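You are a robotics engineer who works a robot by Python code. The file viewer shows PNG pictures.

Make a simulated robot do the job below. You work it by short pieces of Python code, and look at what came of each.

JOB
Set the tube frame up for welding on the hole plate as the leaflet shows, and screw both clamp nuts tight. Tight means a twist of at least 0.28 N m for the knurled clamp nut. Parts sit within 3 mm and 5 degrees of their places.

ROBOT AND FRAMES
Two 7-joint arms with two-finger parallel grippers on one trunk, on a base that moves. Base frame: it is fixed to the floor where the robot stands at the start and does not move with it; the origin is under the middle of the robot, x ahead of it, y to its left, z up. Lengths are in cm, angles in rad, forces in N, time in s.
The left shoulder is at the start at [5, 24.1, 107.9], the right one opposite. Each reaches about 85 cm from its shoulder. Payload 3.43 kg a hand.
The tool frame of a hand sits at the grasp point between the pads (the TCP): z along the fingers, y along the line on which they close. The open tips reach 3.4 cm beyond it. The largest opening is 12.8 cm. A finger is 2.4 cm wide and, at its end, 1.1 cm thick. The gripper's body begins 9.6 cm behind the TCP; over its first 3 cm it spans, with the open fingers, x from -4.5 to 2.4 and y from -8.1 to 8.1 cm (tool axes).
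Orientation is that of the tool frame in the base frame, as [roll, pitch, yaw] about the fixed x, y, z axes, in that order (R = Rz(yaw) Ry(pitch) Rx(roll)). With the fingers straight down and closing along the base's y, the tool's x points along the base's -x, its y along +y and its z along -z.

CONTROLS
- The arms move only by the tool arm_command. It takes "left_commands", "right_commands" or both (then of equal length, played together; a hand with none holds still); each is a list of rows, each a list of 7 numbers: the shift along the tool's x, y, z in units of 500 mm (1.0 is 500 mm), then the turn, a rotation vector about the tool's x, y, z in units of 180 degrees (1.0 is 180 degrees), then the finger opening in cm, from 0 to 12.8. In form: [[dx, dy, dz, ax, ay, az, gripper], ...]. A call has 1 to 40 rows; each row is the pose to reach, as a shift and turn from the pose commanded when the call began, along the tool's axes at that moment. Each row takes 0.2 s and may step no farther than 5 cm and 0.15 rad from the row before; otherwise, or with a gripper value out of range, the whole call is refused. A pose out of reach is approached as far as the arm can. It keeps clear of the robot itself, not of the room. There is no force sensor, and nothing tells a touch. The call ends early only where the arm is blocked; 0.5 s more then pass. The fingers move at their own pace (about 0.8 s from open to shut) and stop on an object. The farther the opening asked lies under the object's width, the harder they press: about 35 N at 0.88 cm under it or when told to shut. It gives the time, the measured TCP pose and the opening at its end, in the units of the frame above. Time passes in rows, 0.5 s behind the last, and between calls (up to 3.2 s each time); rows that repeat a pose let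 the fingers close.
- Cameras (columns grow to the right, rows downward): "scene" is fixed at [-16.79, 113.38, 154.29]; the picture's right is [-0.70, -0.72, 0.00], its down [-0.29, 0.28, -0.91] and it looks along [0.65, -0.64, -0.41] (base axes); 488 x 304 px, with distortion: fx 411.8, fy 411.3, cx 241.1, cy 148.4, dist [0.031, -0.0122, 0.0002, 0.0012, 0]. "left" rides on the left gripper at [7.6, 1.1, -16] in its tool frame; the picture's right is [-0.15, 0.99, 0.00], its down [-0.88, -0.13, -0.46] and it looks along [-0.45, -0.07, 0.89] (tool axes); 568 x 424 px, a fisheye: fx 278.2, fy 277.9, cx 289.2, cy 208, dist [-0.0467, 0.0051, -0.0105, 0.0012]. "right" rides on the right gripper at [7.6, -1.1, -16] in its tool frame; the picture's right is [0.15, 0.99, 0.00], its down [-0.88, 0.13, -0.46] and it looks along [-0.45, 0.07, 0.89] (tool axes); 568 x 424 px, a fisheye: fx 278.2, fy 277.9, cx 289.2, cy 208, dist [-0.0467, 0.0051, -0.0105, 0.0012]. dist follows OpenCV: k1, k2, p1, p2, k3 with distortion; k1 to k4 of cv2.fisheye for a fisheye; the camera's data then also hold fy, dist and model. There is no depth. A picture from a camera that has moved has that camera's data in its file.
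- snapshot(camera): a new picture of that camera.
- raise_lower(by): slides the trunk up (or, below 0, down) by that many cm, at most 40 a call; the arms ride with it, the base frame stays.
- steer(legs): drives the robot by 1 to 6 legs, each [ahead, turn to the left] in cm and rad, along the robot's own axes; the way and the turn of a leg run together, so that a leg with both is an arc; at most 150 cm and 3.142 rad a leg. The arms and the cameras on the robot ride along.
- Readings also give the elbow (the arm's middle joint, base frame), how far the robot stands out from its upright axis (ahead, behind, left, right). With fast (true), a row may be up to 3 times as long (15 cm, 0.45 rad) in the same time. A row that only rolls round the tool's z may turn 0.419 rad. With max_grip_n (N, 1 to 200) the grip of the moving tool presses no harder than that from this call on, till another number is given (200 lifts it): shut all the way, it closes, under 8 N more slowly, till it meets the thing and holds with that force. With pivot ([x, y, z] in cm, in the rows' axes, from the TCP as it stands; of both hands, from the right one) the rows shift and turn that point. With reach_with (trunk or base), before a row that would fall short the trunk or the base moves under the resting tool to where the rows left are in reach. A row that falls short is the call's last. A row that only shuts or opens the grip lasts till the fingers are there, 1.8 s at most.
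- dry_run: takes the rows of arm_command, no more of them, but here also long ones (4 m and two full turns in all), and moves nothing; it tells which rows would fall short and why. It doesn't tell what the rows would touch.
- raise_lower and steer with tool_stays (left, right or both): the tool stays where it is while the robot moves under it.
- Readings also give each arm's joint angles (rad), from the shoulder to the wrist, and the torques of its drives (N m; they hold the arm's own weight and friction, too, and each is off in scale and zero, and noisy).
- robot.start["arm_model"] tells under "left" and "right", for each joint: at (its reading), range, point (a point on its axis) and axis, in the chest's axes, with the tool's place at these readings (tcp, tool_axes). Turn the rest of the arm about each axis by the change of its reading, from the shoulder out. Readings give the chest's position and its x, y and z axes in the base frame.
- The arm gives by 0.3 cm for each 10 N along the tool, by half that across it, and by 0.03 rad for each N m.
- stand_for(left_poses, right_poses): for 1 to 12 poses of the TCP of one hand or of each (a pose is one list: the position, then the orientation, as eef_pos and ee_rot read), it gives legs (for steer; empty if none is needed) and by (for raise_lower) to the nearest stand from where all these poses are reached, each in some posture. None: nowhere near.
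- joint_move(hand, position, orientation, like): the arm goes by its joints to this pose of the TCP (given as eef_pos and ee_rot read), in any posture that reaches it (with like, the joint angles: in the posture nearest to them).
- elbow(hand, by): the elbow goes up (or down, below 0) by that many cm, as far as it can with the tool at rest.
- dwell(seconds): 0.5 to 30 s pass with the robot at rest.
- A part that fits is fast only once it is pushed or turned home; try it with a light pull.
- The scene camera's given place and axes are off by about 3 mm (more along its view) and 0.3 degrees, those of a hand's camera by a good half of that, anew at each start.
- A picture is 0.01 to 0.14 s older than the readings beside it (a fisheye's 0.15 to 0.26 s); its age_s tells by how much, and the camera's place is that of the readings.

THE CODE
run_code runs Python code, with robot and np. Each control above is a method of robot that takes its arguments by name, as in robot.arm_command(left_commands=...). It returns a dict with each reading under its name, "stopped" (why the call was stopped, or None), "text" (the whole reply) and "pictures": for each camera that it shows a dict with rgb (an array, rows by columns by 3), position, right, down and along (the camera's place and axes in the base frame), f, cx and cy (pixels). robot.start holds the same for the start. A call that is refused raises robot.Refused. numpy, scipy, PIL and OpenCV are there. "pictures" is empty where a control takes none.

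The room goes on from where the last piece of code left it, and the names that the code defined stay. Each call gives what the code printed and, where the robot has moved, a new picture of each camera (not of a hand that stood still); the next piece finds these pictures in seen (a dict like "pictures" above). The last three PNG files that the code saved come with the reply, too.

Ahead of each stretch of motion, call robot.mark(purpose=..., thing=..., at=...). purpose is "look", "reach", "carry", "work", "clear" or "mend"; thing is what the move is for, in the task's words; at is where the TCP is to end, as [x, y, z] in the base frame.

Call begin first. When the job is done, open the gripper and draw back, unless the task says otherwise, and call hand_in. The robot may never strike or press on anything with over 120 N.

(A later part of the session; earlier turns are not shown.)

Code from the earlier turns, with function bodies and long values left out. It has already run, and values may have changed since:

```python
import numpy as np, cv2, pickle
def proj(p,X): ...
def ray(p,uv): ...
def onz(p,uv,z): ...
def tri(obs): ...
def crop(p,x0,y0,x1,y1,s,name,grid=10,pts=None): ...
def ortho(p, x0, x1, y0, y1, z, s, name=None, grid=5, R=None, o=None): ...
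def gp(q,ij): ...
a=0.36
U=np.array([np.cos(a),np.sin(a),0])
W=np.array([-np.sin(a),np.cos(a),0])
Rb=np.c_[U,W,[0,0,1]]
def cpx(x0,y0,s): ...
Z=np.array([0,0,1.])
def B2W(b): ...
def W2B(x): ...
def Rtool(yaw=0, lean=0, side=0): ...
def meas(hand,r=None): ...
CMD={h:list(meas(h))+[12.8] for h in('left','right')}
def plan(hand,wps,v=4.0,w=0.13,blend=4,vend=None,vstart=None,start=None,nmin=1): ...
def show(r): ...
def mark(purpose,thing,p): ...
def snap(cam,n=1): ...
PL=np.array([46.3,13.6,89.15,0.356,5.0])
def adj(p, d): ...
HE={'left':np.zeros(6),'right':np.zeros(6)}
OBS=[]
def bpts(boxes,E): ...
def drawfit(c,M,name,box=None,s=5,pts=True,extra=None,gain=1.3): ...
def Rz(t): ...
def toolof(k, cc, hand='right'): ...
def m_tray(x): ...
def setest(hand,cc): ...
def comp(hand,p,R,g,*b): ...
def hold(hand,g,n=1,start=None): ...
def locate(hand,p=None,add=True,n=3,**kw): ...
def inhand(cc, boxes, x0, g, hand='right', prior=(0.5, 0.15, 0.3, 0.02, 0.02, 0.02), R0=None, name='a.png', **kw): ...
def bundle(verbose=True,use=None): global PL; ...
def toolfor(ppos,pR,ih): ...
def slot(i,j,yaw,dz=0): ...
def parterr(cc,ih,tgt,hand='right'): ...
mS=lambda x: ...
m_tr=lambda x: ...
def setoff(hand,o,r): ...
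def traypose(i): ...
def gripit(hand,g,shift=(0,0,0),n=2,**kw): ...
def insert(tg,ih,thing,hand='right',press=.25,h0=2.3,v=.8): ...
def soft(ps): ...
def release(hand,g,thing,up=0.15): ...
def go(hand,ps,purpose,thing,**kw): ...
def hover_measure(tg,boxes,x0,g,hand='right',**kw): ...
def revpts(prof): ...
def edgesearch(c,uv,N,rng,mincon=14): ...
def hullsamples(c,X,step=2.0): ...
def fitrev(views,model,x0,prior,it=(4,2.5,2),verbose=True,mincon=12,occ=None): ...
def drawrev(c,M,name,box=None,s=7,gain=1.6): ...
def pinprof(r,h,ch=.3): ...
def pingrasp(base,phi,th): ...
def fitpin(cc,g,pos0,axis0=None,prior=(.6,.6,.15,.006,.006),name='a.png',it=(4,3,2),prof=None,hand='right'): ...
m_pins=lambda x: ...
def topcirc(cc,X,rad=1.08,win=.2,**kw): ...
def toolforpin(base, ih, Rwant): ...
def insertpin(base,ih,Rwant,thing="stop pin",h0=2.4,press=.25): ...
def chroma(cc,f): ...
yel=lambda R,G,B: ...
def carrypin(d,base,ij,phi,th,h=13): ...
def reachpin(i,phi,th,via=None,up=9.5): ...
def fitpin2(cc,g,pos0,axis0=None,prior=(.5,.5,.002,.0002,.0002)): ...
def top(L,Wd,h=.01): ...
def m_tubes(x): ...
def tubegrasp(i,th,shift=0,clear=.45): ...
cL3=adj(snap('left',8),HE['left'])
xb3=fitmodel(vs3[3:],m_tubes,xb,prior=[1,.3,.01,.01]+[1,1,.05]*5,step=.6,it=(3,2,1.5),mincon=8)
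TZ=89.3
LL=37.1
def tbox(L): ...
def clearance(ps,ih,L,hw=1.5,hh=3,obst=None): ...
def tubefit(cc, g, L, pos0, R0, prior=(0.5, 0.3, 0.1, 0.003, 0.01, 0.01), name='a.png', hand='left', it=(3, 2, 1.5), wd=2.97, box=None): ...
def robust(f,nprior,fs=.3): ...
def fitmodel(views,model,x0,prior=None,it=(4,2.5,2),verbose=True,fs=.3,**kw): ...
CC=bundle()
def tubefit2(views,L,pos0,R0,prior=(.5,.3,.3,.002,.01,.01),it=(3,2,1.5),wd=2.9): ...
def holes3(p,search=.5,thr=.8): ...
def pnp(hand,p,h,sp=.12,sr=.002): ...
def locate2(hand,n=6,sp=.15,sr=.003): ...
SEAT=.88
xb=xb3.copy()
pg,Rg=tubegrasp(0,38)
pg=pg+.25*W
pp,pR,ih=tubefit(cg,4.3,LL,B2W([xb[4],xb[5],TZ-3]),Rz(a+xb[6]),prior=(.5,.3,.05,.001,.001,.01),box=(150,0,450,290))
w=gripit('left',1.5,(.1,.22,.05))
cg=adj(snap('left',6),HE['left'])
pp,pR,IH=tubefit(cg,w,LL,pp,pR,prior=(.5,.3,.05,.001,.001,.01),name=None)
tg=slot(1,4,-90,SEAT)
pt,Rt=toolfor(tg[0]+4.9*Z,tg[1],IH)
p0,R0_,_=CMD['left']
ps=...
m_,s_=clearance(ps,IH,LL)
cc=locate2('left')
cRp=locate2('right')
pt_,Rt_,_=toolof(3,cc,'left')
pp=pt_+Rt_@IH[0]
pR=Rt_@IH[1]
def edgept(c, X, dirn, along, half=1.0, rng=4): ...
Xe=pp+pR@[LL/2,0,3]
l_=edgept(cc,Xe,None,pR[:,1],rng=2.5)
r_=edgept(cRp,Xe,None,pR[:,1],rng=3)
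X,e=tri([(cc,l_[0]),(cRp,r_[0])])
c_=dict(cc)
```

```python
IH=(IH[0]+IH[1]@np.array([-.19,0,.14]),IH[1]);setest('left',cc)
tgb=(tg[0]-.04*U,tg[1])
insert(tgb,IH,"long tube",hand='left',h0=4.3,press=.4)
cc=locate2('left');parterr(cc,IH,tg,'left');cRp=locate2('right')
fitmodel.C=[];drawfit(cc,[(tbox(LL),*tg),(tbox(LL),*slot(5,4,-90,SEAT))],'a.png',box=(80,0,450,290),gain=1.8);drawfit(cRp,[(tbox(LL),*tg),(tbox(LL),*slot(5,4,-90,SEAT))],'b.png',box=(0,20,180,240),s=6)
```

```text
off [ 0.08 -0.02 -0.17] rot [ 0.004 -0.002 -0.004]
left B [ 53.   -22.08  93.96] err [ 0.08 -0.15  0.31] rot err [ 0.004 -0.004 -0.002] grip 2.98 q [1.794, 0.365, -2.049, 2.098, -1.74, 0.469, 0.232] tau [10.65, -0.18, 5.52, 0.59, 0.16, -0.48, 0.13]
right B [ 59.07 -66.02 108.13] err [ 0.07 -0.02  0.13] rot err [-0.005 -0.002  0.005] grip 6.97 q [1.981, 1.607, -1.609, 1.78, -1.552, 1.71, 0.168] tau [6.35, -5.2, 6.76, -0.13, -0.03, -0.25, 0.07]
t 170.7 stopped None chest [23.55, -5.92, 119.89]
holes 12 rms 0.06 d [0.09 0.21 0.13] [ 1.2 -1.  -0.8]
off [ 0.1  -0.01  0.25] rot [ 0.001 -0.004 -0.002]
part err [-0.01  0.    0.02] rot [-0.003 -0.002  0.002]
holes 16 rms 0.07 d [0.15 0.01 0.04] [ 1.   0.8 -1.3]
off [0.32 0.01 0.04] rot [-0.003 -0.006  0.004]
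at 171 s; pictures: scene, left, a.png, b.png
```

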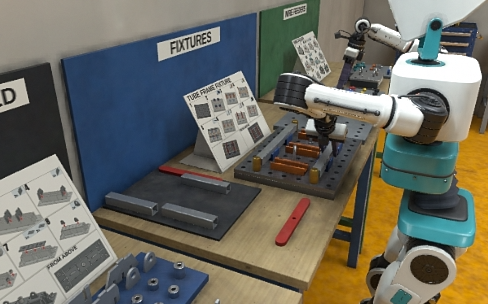

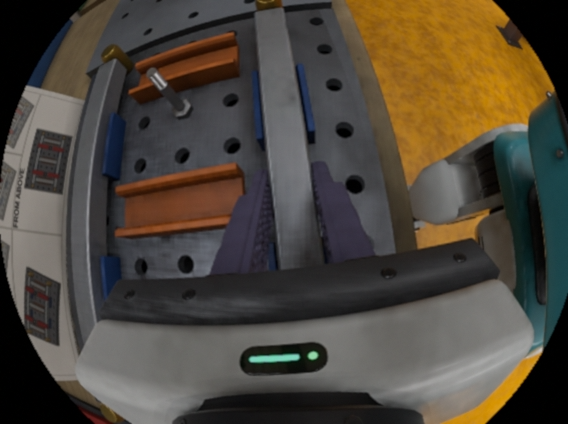

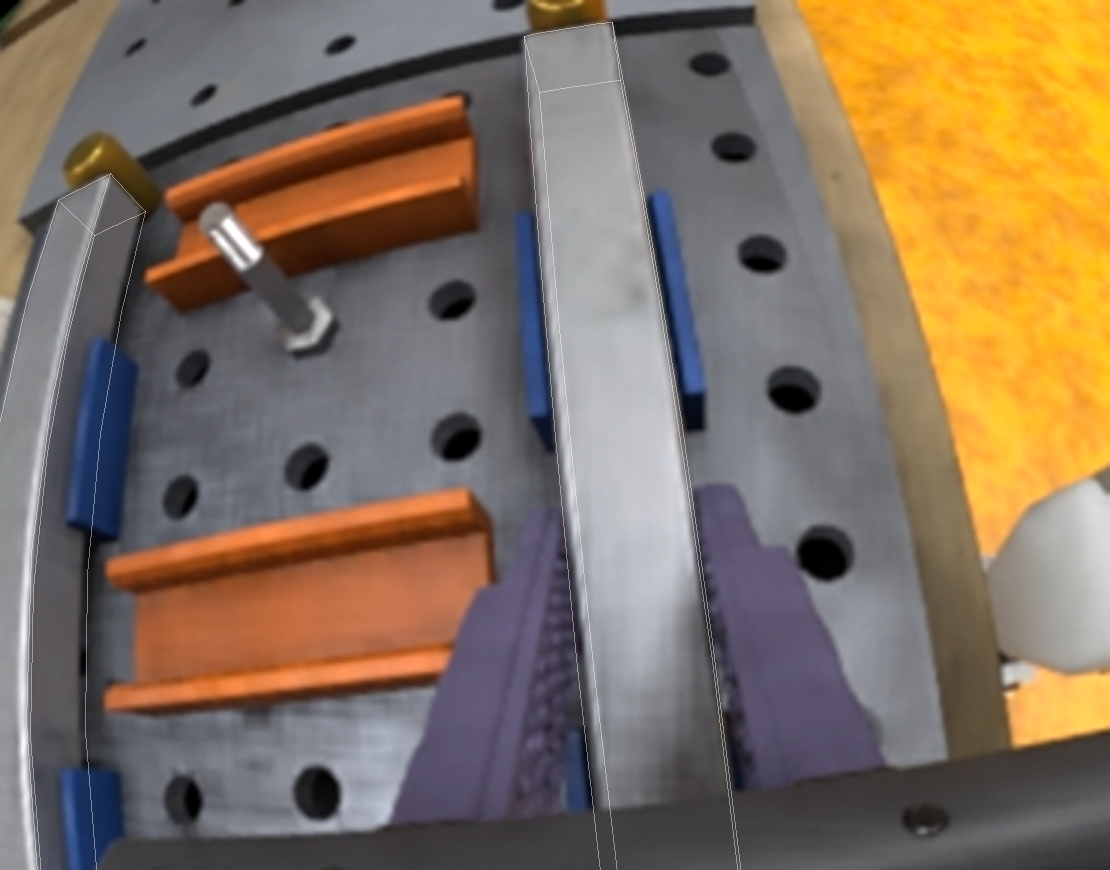

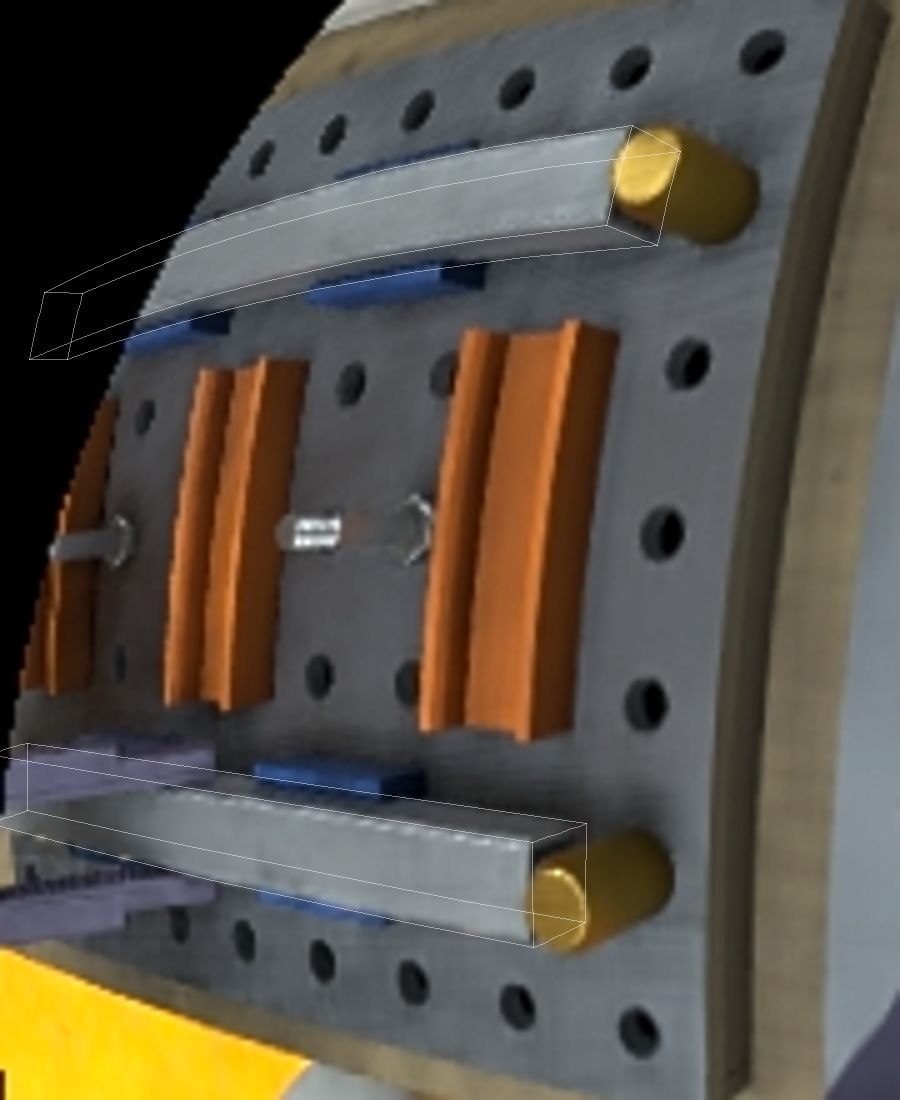

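```python
scn=snap('scene',4);crop(scn,330,100,488,304,6,'a.png',10)
c_=dict(cc);c_['rgb']=np.clip(cc['rgb']*1.5,0,255).astype(np.uint8);crop(c_,380,70,568,330,5,'b.png',10)
k=[i for i,o in enumerate(OBS) if o[0]=='right' and abs(W2B(o[1]['position'])[0]-53)<2.5 and abs(W2B(o[1]['position'])[1]+8.5)<2];print(k)
cb=CC[k[0]];crop(cb,0,0,220,330,4,'c.png',10)
```

```text
[12, 13]
at 171 s; pictures: a.png, b.png, c.png
```

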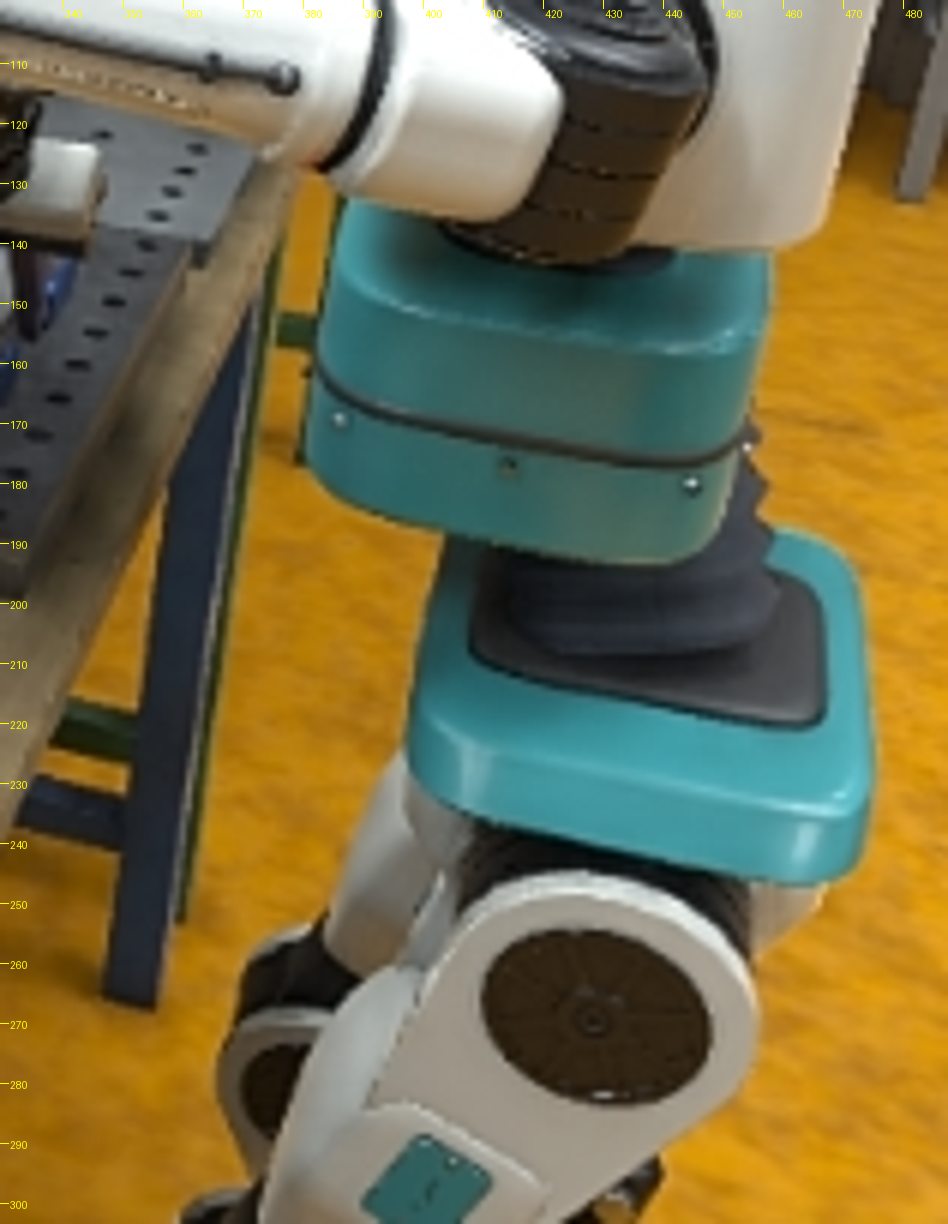

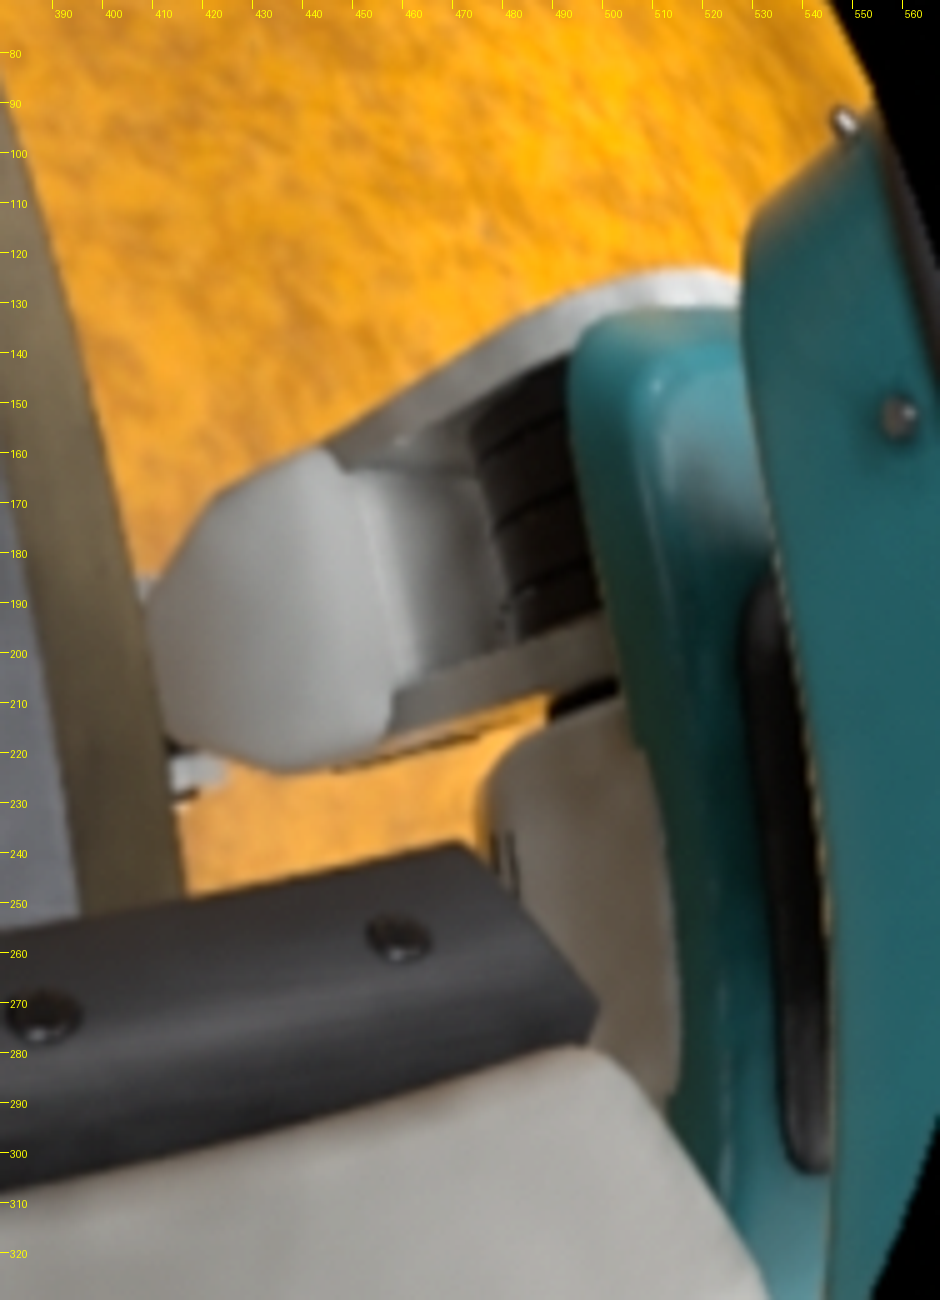

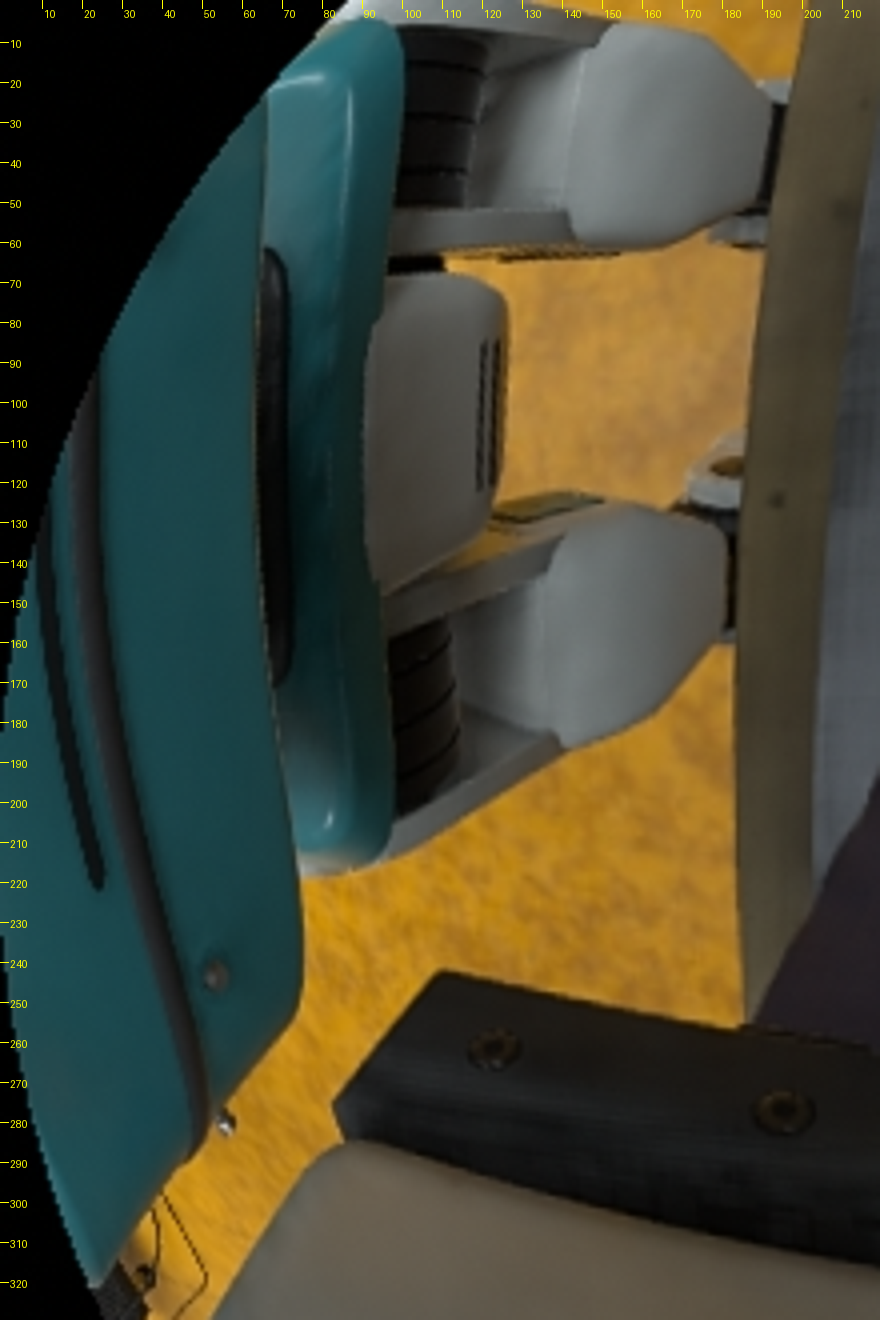

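```python
s6=cpx(330,100,6);l5=cpx(380,70,5);r4=cpx(0,0,4)
for nm,o in (('belly screw front right',[(cc,l5(898,416)),(cb,r4(215,975))]),('hip corner right',[(cc,l5(655,385)),(cb,r4(330,825))]),('hip corner left',[(scn,s6(455,735)),(cb,r4(340,85))]),('thigh guard right',[(cc,l5(322,452)),(cb,r4(563,742))])):
    X,e=tri(o);print(nm,W2B(X).round(1),e)
def onw(c,uv,w): d=ray(c,uv)[0];t=(w-c['position']@W)/(d@W);return W2B(c['position']+d*t).round(1)
print('belly bottom front left',onw(scn,s6(312,470),0),onw(scn,s6(350,508),3))
print('hip cover front left',onw(scn,s6(410,760),2),'thigh guard',onw(scn,s6(375,975),1),onw(scn,s6(290,1100),1))
print('bench top edge',W2B(onz(cb,r4(750,500),86)[0]))
```

```text
belly screw front right [ 33.8 -21.7  99.2] [array([-0.4,  0.2]), array([-0.4,  0.2])]
hip corner right [ 23.4 -27.8  83.4] [array([-0.4,  0.2]), array([-0.4,  0.2])]
hip corner left [24.4 -1.  84.6] [array([-2. ,  1.1]), array([-4.4,  2.3])]
thigh guard right [ 24.1 -32.7  63.9] [array([ 0.6, -0.2]), array([ 0.6, -0.1])]
belly bottom front left [32.2  0.  98.4] [30.1  3.  98.4]
hip cover front left [25.7  2.  85.1] thigh guard [25.6  1.  71.5] [28.5  1.  62.3]
bench top edge [ 42.596 -14.312  86.   ]
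at 171 s; pictures: none, as the robot has not moved
```

```python
release('left',4.3,"long tube",up=.35)
p0,R0_,_=CMD['left'];setoff('left',[.1,-.1,0],[-.003,0,-.002])
ph=B2W([80.25,28.5,97.5]);Rh=Rtool(180+np.degrees(xb[15]))
ps=soft(plan('left',[(p0+9*Z+1*W,R0_,4.3,4),(B2W([64,6,105]),Rtool(135,-20),4.4,12),comp('left',ph+3*Z-3*U-2*W,Rtool(174,-3),4.5,3),comp('left',ph,Rh,4.5)],vend=.8))
go('left',ps,"reach","cross tube")
mark("reach","cross tube",ph)
r=robot.steer(legs=[[7,-.25]],tool_stays='both');last=r;show(r);print(r['robot x, y, heading'],W2B(r['chest position']),r['stopped'])
```

```text
released 4.27
21 rows: every row is in reach
left B [80.13 28.55 97.51] err [-0.02 -0.05  0.01] rot err [-0.005  0.003  0.002] grip 4.51 q [1.799, 0.648, -2.131, 0.757, -1.134, 1.426, 0.031] tau [15.77, -1.84, 4.33, -2.46, -0.05, 0.11, 0.12]
right B [ 59.07 -66.01 108.13] err [ 0.07 -0.01  0.13] rot err [-0.005 -0.002  0.005] grip 6.97 q [1.983, 1.606, -1.609, 1.778, -1.552, 1.712, 0.168] tau [6.22, -5.06, 6.69, 0.03, -0.06, -0.24, 0.07]
t 176.4 stopped None chest [23.55, -5.92, 119.81]
left B [79.95 28.9  97.5 ] err [-0.2  0.3  0. ] rot err [0.001 0.001 0.006] grip 4.51 q [2.211, 1.408, -2.276, 1.499, -1.473, 1.508, 0.307] tau [8.11, -7.48, 6.22, -0.91, -0.01, 0.15, 0.09]
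right B [ 59.27 -65.74 108.05] err [0.27 0.26 0.05] rot err [-0.002 -0.     0.002] grip 6.97 q [2.021, 1.389, -1.717, 1.841, -1.463, 1.613, 0.211] tau [8.08, -3.84, 6.84, -0.72, -0.09, -0.28, 0.02]
t 179.3 stopped None chest [30.32, -4.36, 119.92]
[30.32, -4.25, 0.118] [ 26.84  -14.761 119.92 ] None
at 179 s; pictures: scene, left
```

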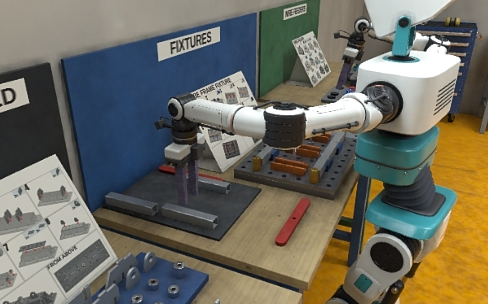

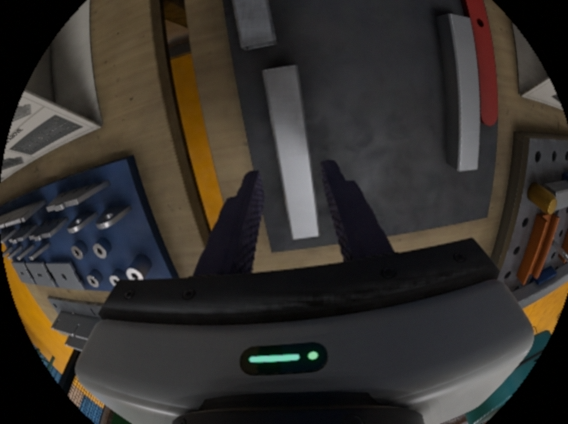

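```python
for h_ in('left','right'): CMD[h_][0],CMD[h_][1]=meas(h_)
cL5=adj(snap('left',8),HE['left']);setest('left',cL5);tl=toolof(4.5,cL5,'left')
m=lambda x:[(top(x[3],x[4]),B2W([x[0],x[1],TZ]),Rz(a+x[2]))]
x3=fitmodel([(cL5,tl,'left')],m,[80.3,28.5,.004,16.85,2.95],[1,1,.05,.5,.3],step=.25,it=(5,3,2),mincon=8);print(x3,W2B(tl[0]))
drawfit(cL5,m(x3),'a.png',gain=1.3)
# length from all the views so far
vsT=[(CC[31],toolof(12.8,CC[31],'left'),'left'),(cL5,tl,'left'),(cL3,toolof(4.4,cL3,'left'),'left')]
m2=lambda x:[(top(x[3],x[4]),B2W([x[0],x[1],x[5]]),Rz(a+x[2]))]
print(fitmodel(vsT[:2],m2,np.r_[x3,TZ],[1,1,.05,.5,.3,1],step=.25,it=(4,3,2),mincon=8))
```

```text
off [ 0.17 -0.15  0.08] rot [-0.    -0.002  0.001]
n 296 med 0.162 in 0.82
[80.128 28.555  0.012 17.024  2.697] [80.113 28.751 97.58 ]
n 593 med 0.247 in 0.8
[80.178 28.612  0.012 16.891  2.814 89.455]
at 179 s; pictures: a.png
```

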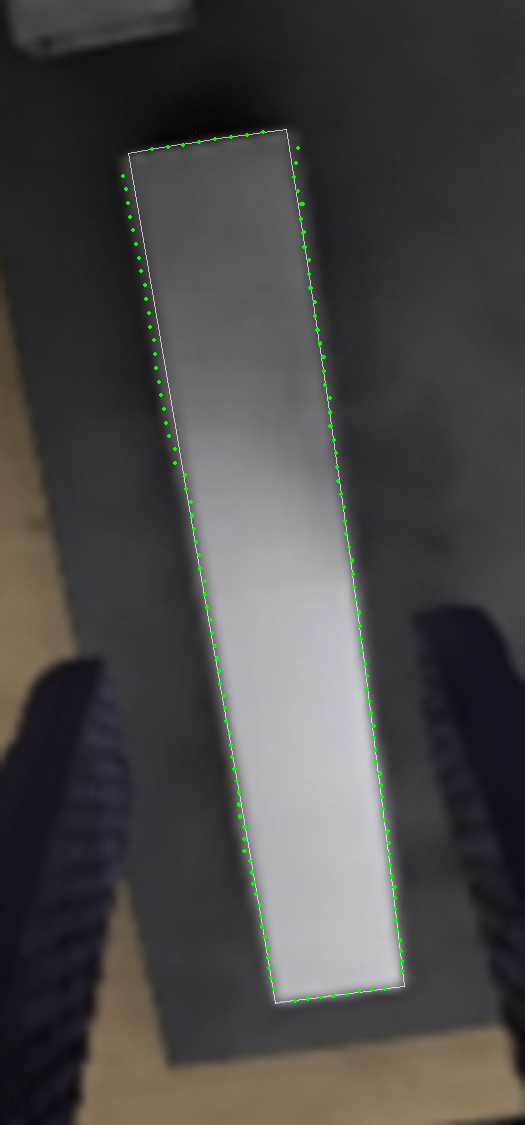

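```python
LS=16.85
pg=B2W([80.15,28.56,89.5+2.28]);Rg=Rtool(180+np.degrees(.008))
go('left',soft(plan('left',[comp('left',pg+3*Z,Rg,4.5,1),comp('left',pg,Rg,4.5)],v=1.8,vend=.7)),"reach","cross tube")
w=gripit('left',1.5);assert 2.7<w<3.2
cg=adj(snap('left',8),HE['left']);tl=toolof(w,cg,'left');print(W2B(tl[0]))
pp,pR,IH=tubefit(cg,w,LS,B2W([80.15,28.56,89.5-3]),Rz(a+.008),prior=(.5,.3,.02,.001,.001,.01),wd=2.9,box=(200,0,400,290));print(IH[0],W2B(pp))
```

```text
6 rows: every row is in reach
left B [80.03 28.58 92.99] err [ 0.05 -0.13  1.29] rot err [-0.015 -0.009  0.004] grip 4.42 q [1.997, 1.41, -2.176, 1.477, -1.471, 1.384, 0.29] tau [0.51, -4.82, 0.4, 1.38, 0.14, -1.41, 0.12]
right B [ 59.12 -65.81 108.  ] err [-0.15 -0.07 -0.05] rot err [-0.001 -0.005  0.001] grip 6.97 q [2.021, 1.389, -1.716, 1.841, -1.463, 1.614, 0.211] tau [8.5, -4.32, 6.79, -0.76, -0.02, -0.18, 0.05]
t 180.6 stopped None chest [30.08, -4.47, 119.82]
grip 1.52
Traceback (most recent call last):
  File "code77", line 5, in <module>
    w=gripit('left',1.5);assert 2.7<w<3.2
                                ^^^^^^^^^
AssertionError
at 182 s; pictures: scene, left
```

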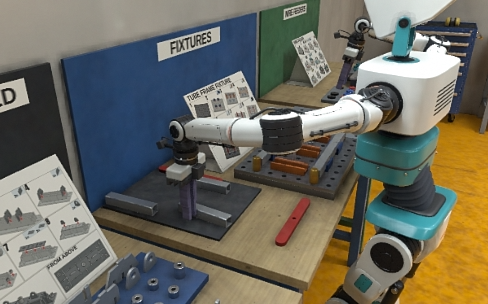

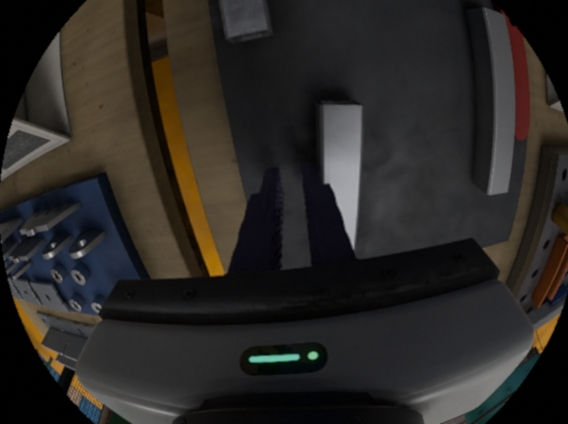

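```python
show(last);print(last['pictures'].keys())
cM=adj(snap('left',8),HE['left']);tl=toolof(1.5,cM,'left');print(W2B(tl[0]))
c_=dict(cM);c_['rgb']=np.clip(cM['rgb']*1.6,0,255).astype(np.uint8)
ortho(c_,66,100,3,36,89.5,30,'a.png',R=Rb,o=np.zeros(3),grid=1)
c_=dict(cL5);c_['rgb']=np.clip(cL5['rgb']*1.6,0,255).astype(np.uint8)
ortho(c_,66,100,3,36,89.5,30,'b.png',R=Rb,o=np.zeros(3),grid=1)
scn=snap('scene',4);crop(scn,95,145,270,250,8,'c.png',10)
```

```text
left B [80.05 28.63 91.76] err [ 0.06 -0.08  0.06] rot err [-0.002 -0.003  0.002] grip 1.52 q [1.981, 1.407, -2.192, 1.487, -1.485, 1.361, 0.304] tau [9.01, -4.31, 6.54, -0.13, -0.09, 0.08, 0.1]
right B [ 59.3  -65.82 108.1 ] err [ 0.03 -0.07  0.05] rot err [-0.003 -0.003  0.   ] grip 6.97 q [2.025, 1.388, -1.714, 1.84, -1.461, 1.616, 0.211] tau [7.88, -4.07, 6.62, -0.45, -0.09, -0.3, 0.11]
t 181.7 stopped None chest [30.38, -4.25, 119.75]
dict_keys([])
[80.128 28.602 91.672]
at 182 s; pictures: a.png, b.png, c.png
```

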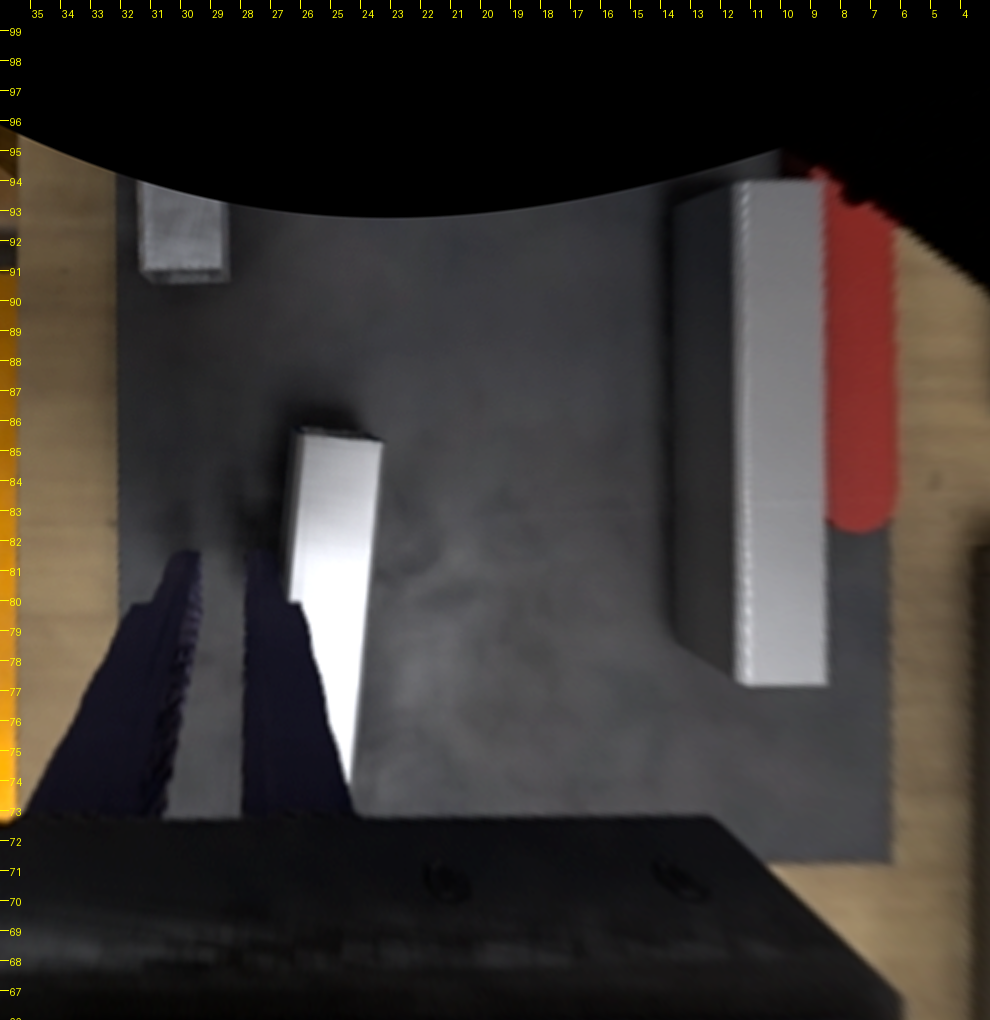

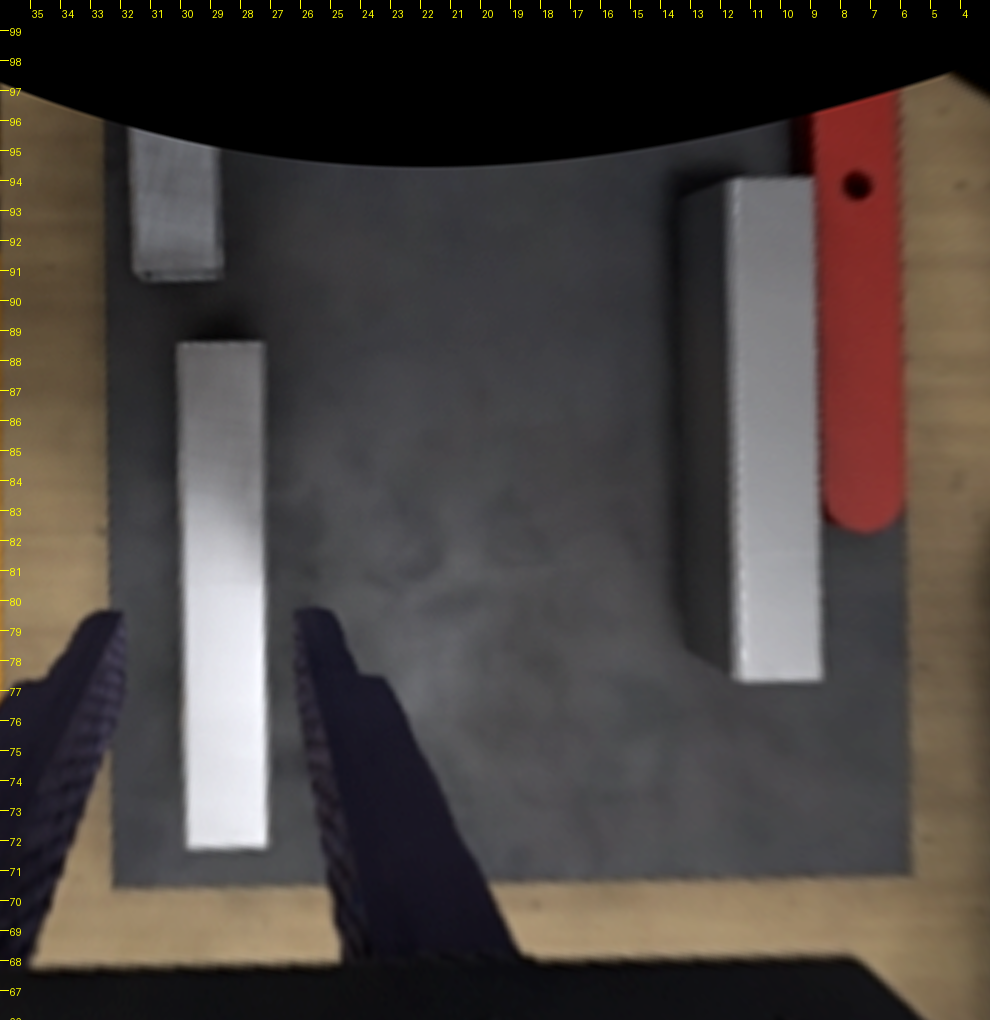

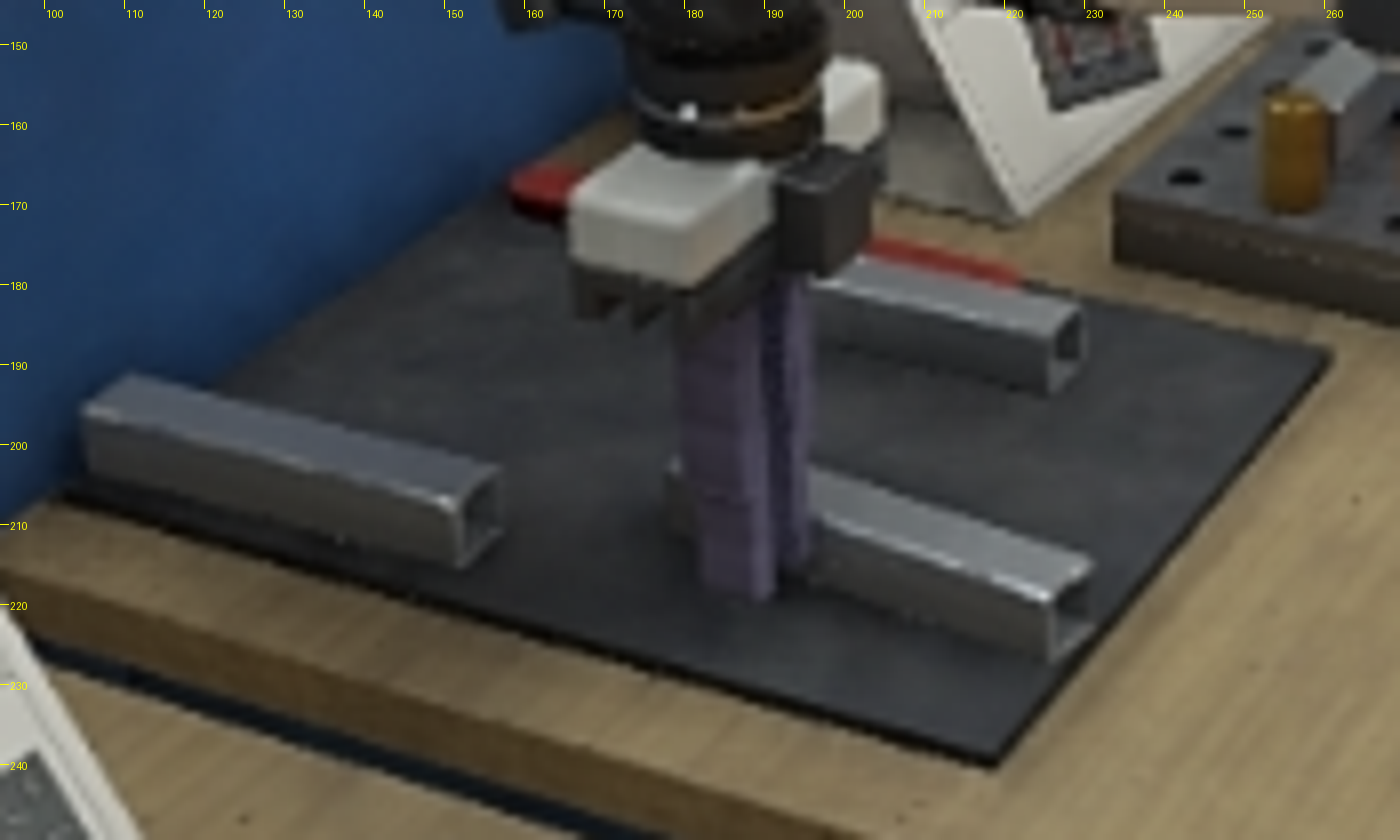

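```python
setest('left',cM)
pp,pR,ih=tubefit(cM,1.5,LS,B2W([77.07,25.58,89.45-3]),Rz(a-.093),prior=(.5,.5,.02,.001,.001,.03),wd=2.9,name='b.png',box=(250,60,420,290),it=(4,3,2));print(W2B(pp))
yaw=np.arctan2(pR[1,0],pR[0,0])-a;print(yaw)
pg=np.r_[pp[:2],89.45+2.28];Rg=Rtool(180+np.degrees(yaw));p0,R0_,_=CMD['left']
ps=soft(plan('left',[(p0+2.2*Z,R0_,1.5,0),(p0+4.5*Z,R0_,4,1),comp('left',pg+4.5*Z,Rg,5.5,1.5),comp('left',pg,Rg,5.5)],v=1.8,vend=.7))
go('left',ps,"mend","cross tube")
cg=adj(snap('left',8),HE['left']);tl=toolof(5.5,cg,'left');print(W2B(tl[0]))
pp,pR,ih=tubefit(cg,5.5,LS,pp,pR,prior=(.5,.3,.02,.001,.001,.02),wd=2.9,box=(200,0,400,290));print(ih[0],W2B(pp))
```

```text
off [ 0.15 -0.11 -0.03] rot [-0.004 -0.001  0.001]
n 85 med 0.085 in 0.74
tube shift [-0.04 -0.06 -0.  ] rot [ 0.     0.    -0.004] sd [0.006 0.008 0.007 0.    0.    0.002]
[77.021 25.523 86.448]
-0.0966251154650955
10 rows: every row is in reach
left B [76.85 25.55 91.87] err [-0.03 -0.08  0.11] rot err [-0.001  0.001  0.005] grip 5.53 q [1.972, 1.48, -2.14, 1.689, -1.559, 1.401, 0.349] tau [7.73, -3.87, 6.41, 0.26, -0.17, -0.03, 0.08]
right B [ 59.28 -65.82 108.06] err [ 0.01 -0.08  0.01] rot err [-0.001 -0.003  0.001] grip 6.97 q [2.023, 1.389, -1.716, 1.84, -1.461, 1.616, 0.211] tau [8.18, -4.25, 6.92, -0.88, -0.05, -0.21, 0.08]
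t 184.0 stopped None chest [30.37, -4.27, 119.76]
[76.981 25.411 91.831]
n 119 med 0.129 in 0.87
tube shift [-0.09  0.01 -0.  ] rot [-0.     0.    -0.001] sd [0.006 0.003 0.007 0.    0.    0.001]
[-0.048 -0.111  5.384] [76.933 25.542 86.447]
at 184 s; pictures: scene, left, b.png, a.png
```

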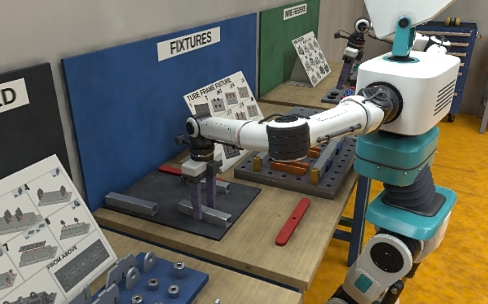

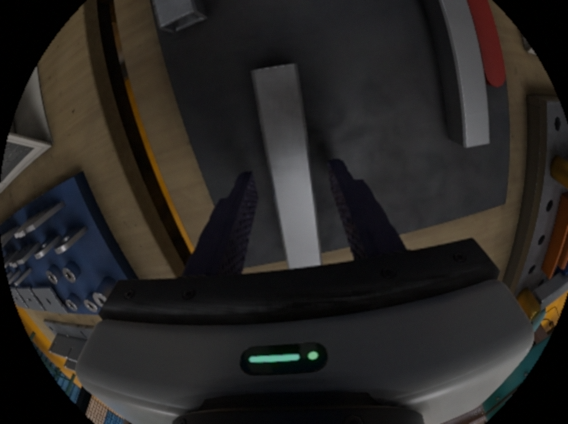

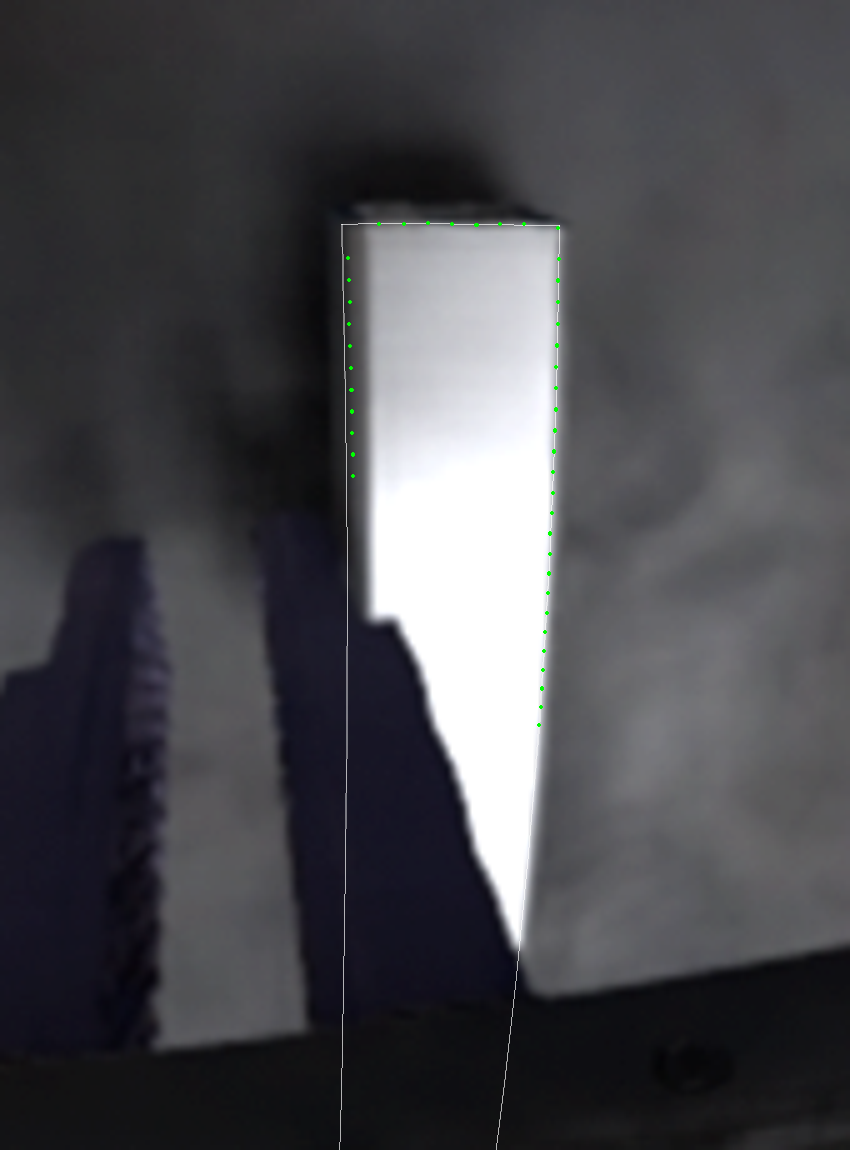

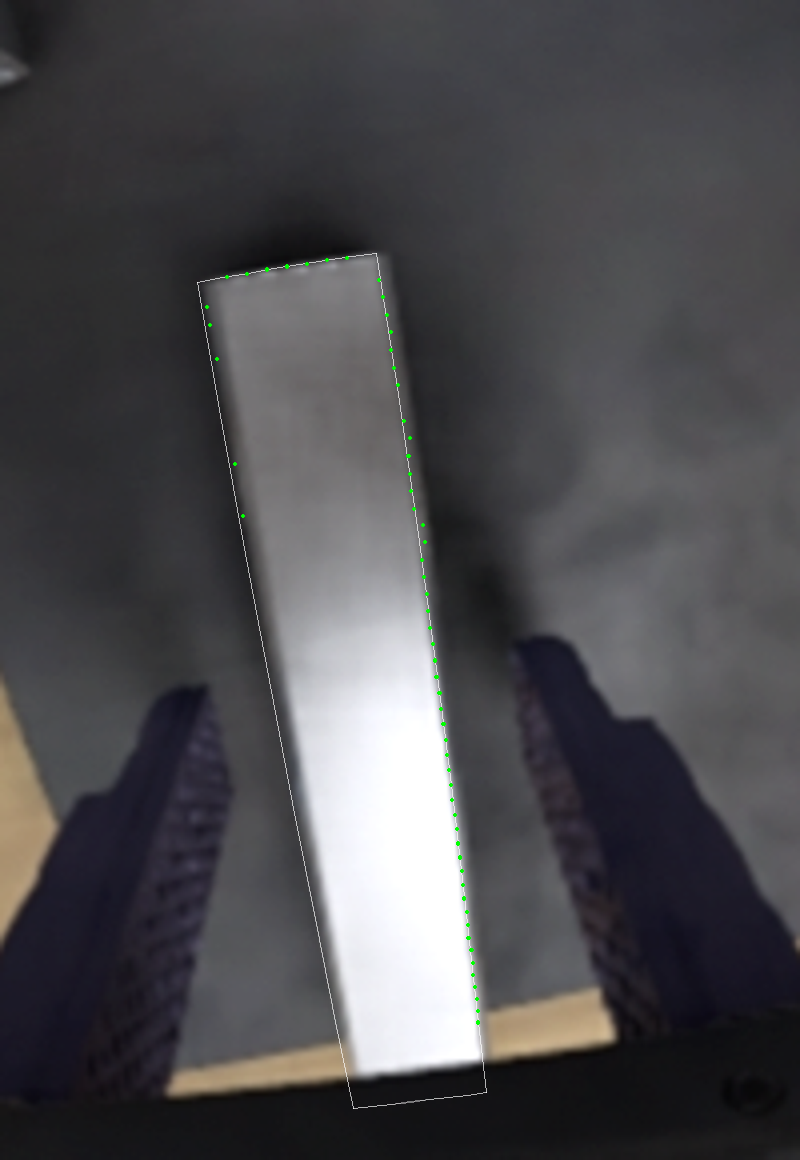

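```python
mark("reach","cross tube",CMD['left'][0])
w=gripit('left',1.5,(-.05,0,.12));assert 2.7<w<3.2
cg=adj(snap('left',8),HE['left']);tl=toolof(w,cg,'left');print(W2B(tl[0]))
def endx(cc,g,ztool,x0=8.4):
    # tool x of the held tube's far top edge, for a given tool z of its top face
    pt_,Rt_,_=toolof(g,cc,'left');X=pt_+Rt_@[x0,0,ztool];uv,o,n=edgept(cc,X,None,Rt_[:,1],half=.9,rng=4)
    d=ray(cc,uv)[0]@Rt_;c0=Rt_.T@(cc['position']-pt_);return (c0+d*(ztool-c0[2])/d[2])[0]
xe=endx(cg,w,2.27);print('end x',xe)
IH=(np.array([xe-LS/2,0,5.27]),np.diag([1.,-1,-1]))
tg=slot(3,7,0,SEAT);pt,Rt=toolfor(tg[0]+3.9*Z,tg[1],IH);print(W2B(pt))
p0,R0_,_=CMD['left'];setoff('left',[.05,-.05,-.1],[-.002,0,0])
ps=soft(plan('left',[(p0+2*Z,R0_,1.5,0),(p0+13*Z-4*U-4*W,R0_,1.5,5),comp('left',pt+5.5*Z,Rt,1.5,3),comp('left',pt,Rt,1.5)],vend=.7,vstart=.7,v=3.6))
m_,s_=clearance(ps,IH,LS);assert m_>2.5 and s_>1.2
go('left',ps,"carry","cross tube")
cc=locate2('left');parterr(cc,IH,tg,'left');print('end x now',endx(cc,3,2.27));cRp=locate2('right');pt_,Rt_,_=toolof(3,cc,'left');pp=pt_+Rt_@IH[0];pR=Rt_@IH[1]
LONGS=[(tbox(LL),*slot(1,4,-90,SEAT)),(tbox(LL),*slot(5,4,-90,SEAT))]
fitmodel.C=[];drawfit(cc,[(tbox(LS),pp,pR)]+LONGS,'a.png',box=(200,10,380,290),gain=1.5);drawfit(cRp,[(tbox(LS),pp,pR)]+LONGS,'b.png',box=(0,20,180,240),s=6)
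```

```text
grip 2.94
[76.986 25.486 91.756]
end x 8.42078441018872
[ 63.036 -38.619  99.208]
leaflet 9.9 studs 2.1 panel 23.2
27 rows: every row is in reach
left B [ 62.88 -38.65  99.28] err [-0.11 -0.08 -0.03] rot err [-0.005 -0.001 -0.006] grip 2.93 q [1.855, -0.26, -1.817, 1.196, -1.192, 1.384, 1.623] tau [14.46, 2.77, 6.58, -2.81, -0.16, 0.05, 0.08]
right B [ 59.29 -65.75 108.02] err [ 0.02 -0.01 -0.03] rot err [-0.001 -0.003  0.001] grip 6.97 q [2.021, 1.389, -1.716, 1.841, -1.463, 1.613, 0.211] tau [8.35, -3.94, 6.65, -0.48, -0.05, -0.24, 0.05]
t 190.5 stopped None chest [30.48, -4.31, 119.87]
holes 16 rms 0.09 d [ 0.02 -0.08  0.01] [ 2.2 -1.9 -2.4]
off [ 0.1  -0.1  -0.07] rot [-0.005 -0.001 -0.004]
part err [ 0.06 -0.07  3.93] rot [-0.003 -0.001 -0.004]
end x now 8.388498300716652
holes 15 rms 0.07 d [ 0.13 -0.06 -0.03] [ 1.3 -1.7 -0.8]
off [ 0.23 -0.1   0.08] rot [ 0.001 -0.004  0.001]
at 191 s; pictures: scene, left, a.png, b.png
```

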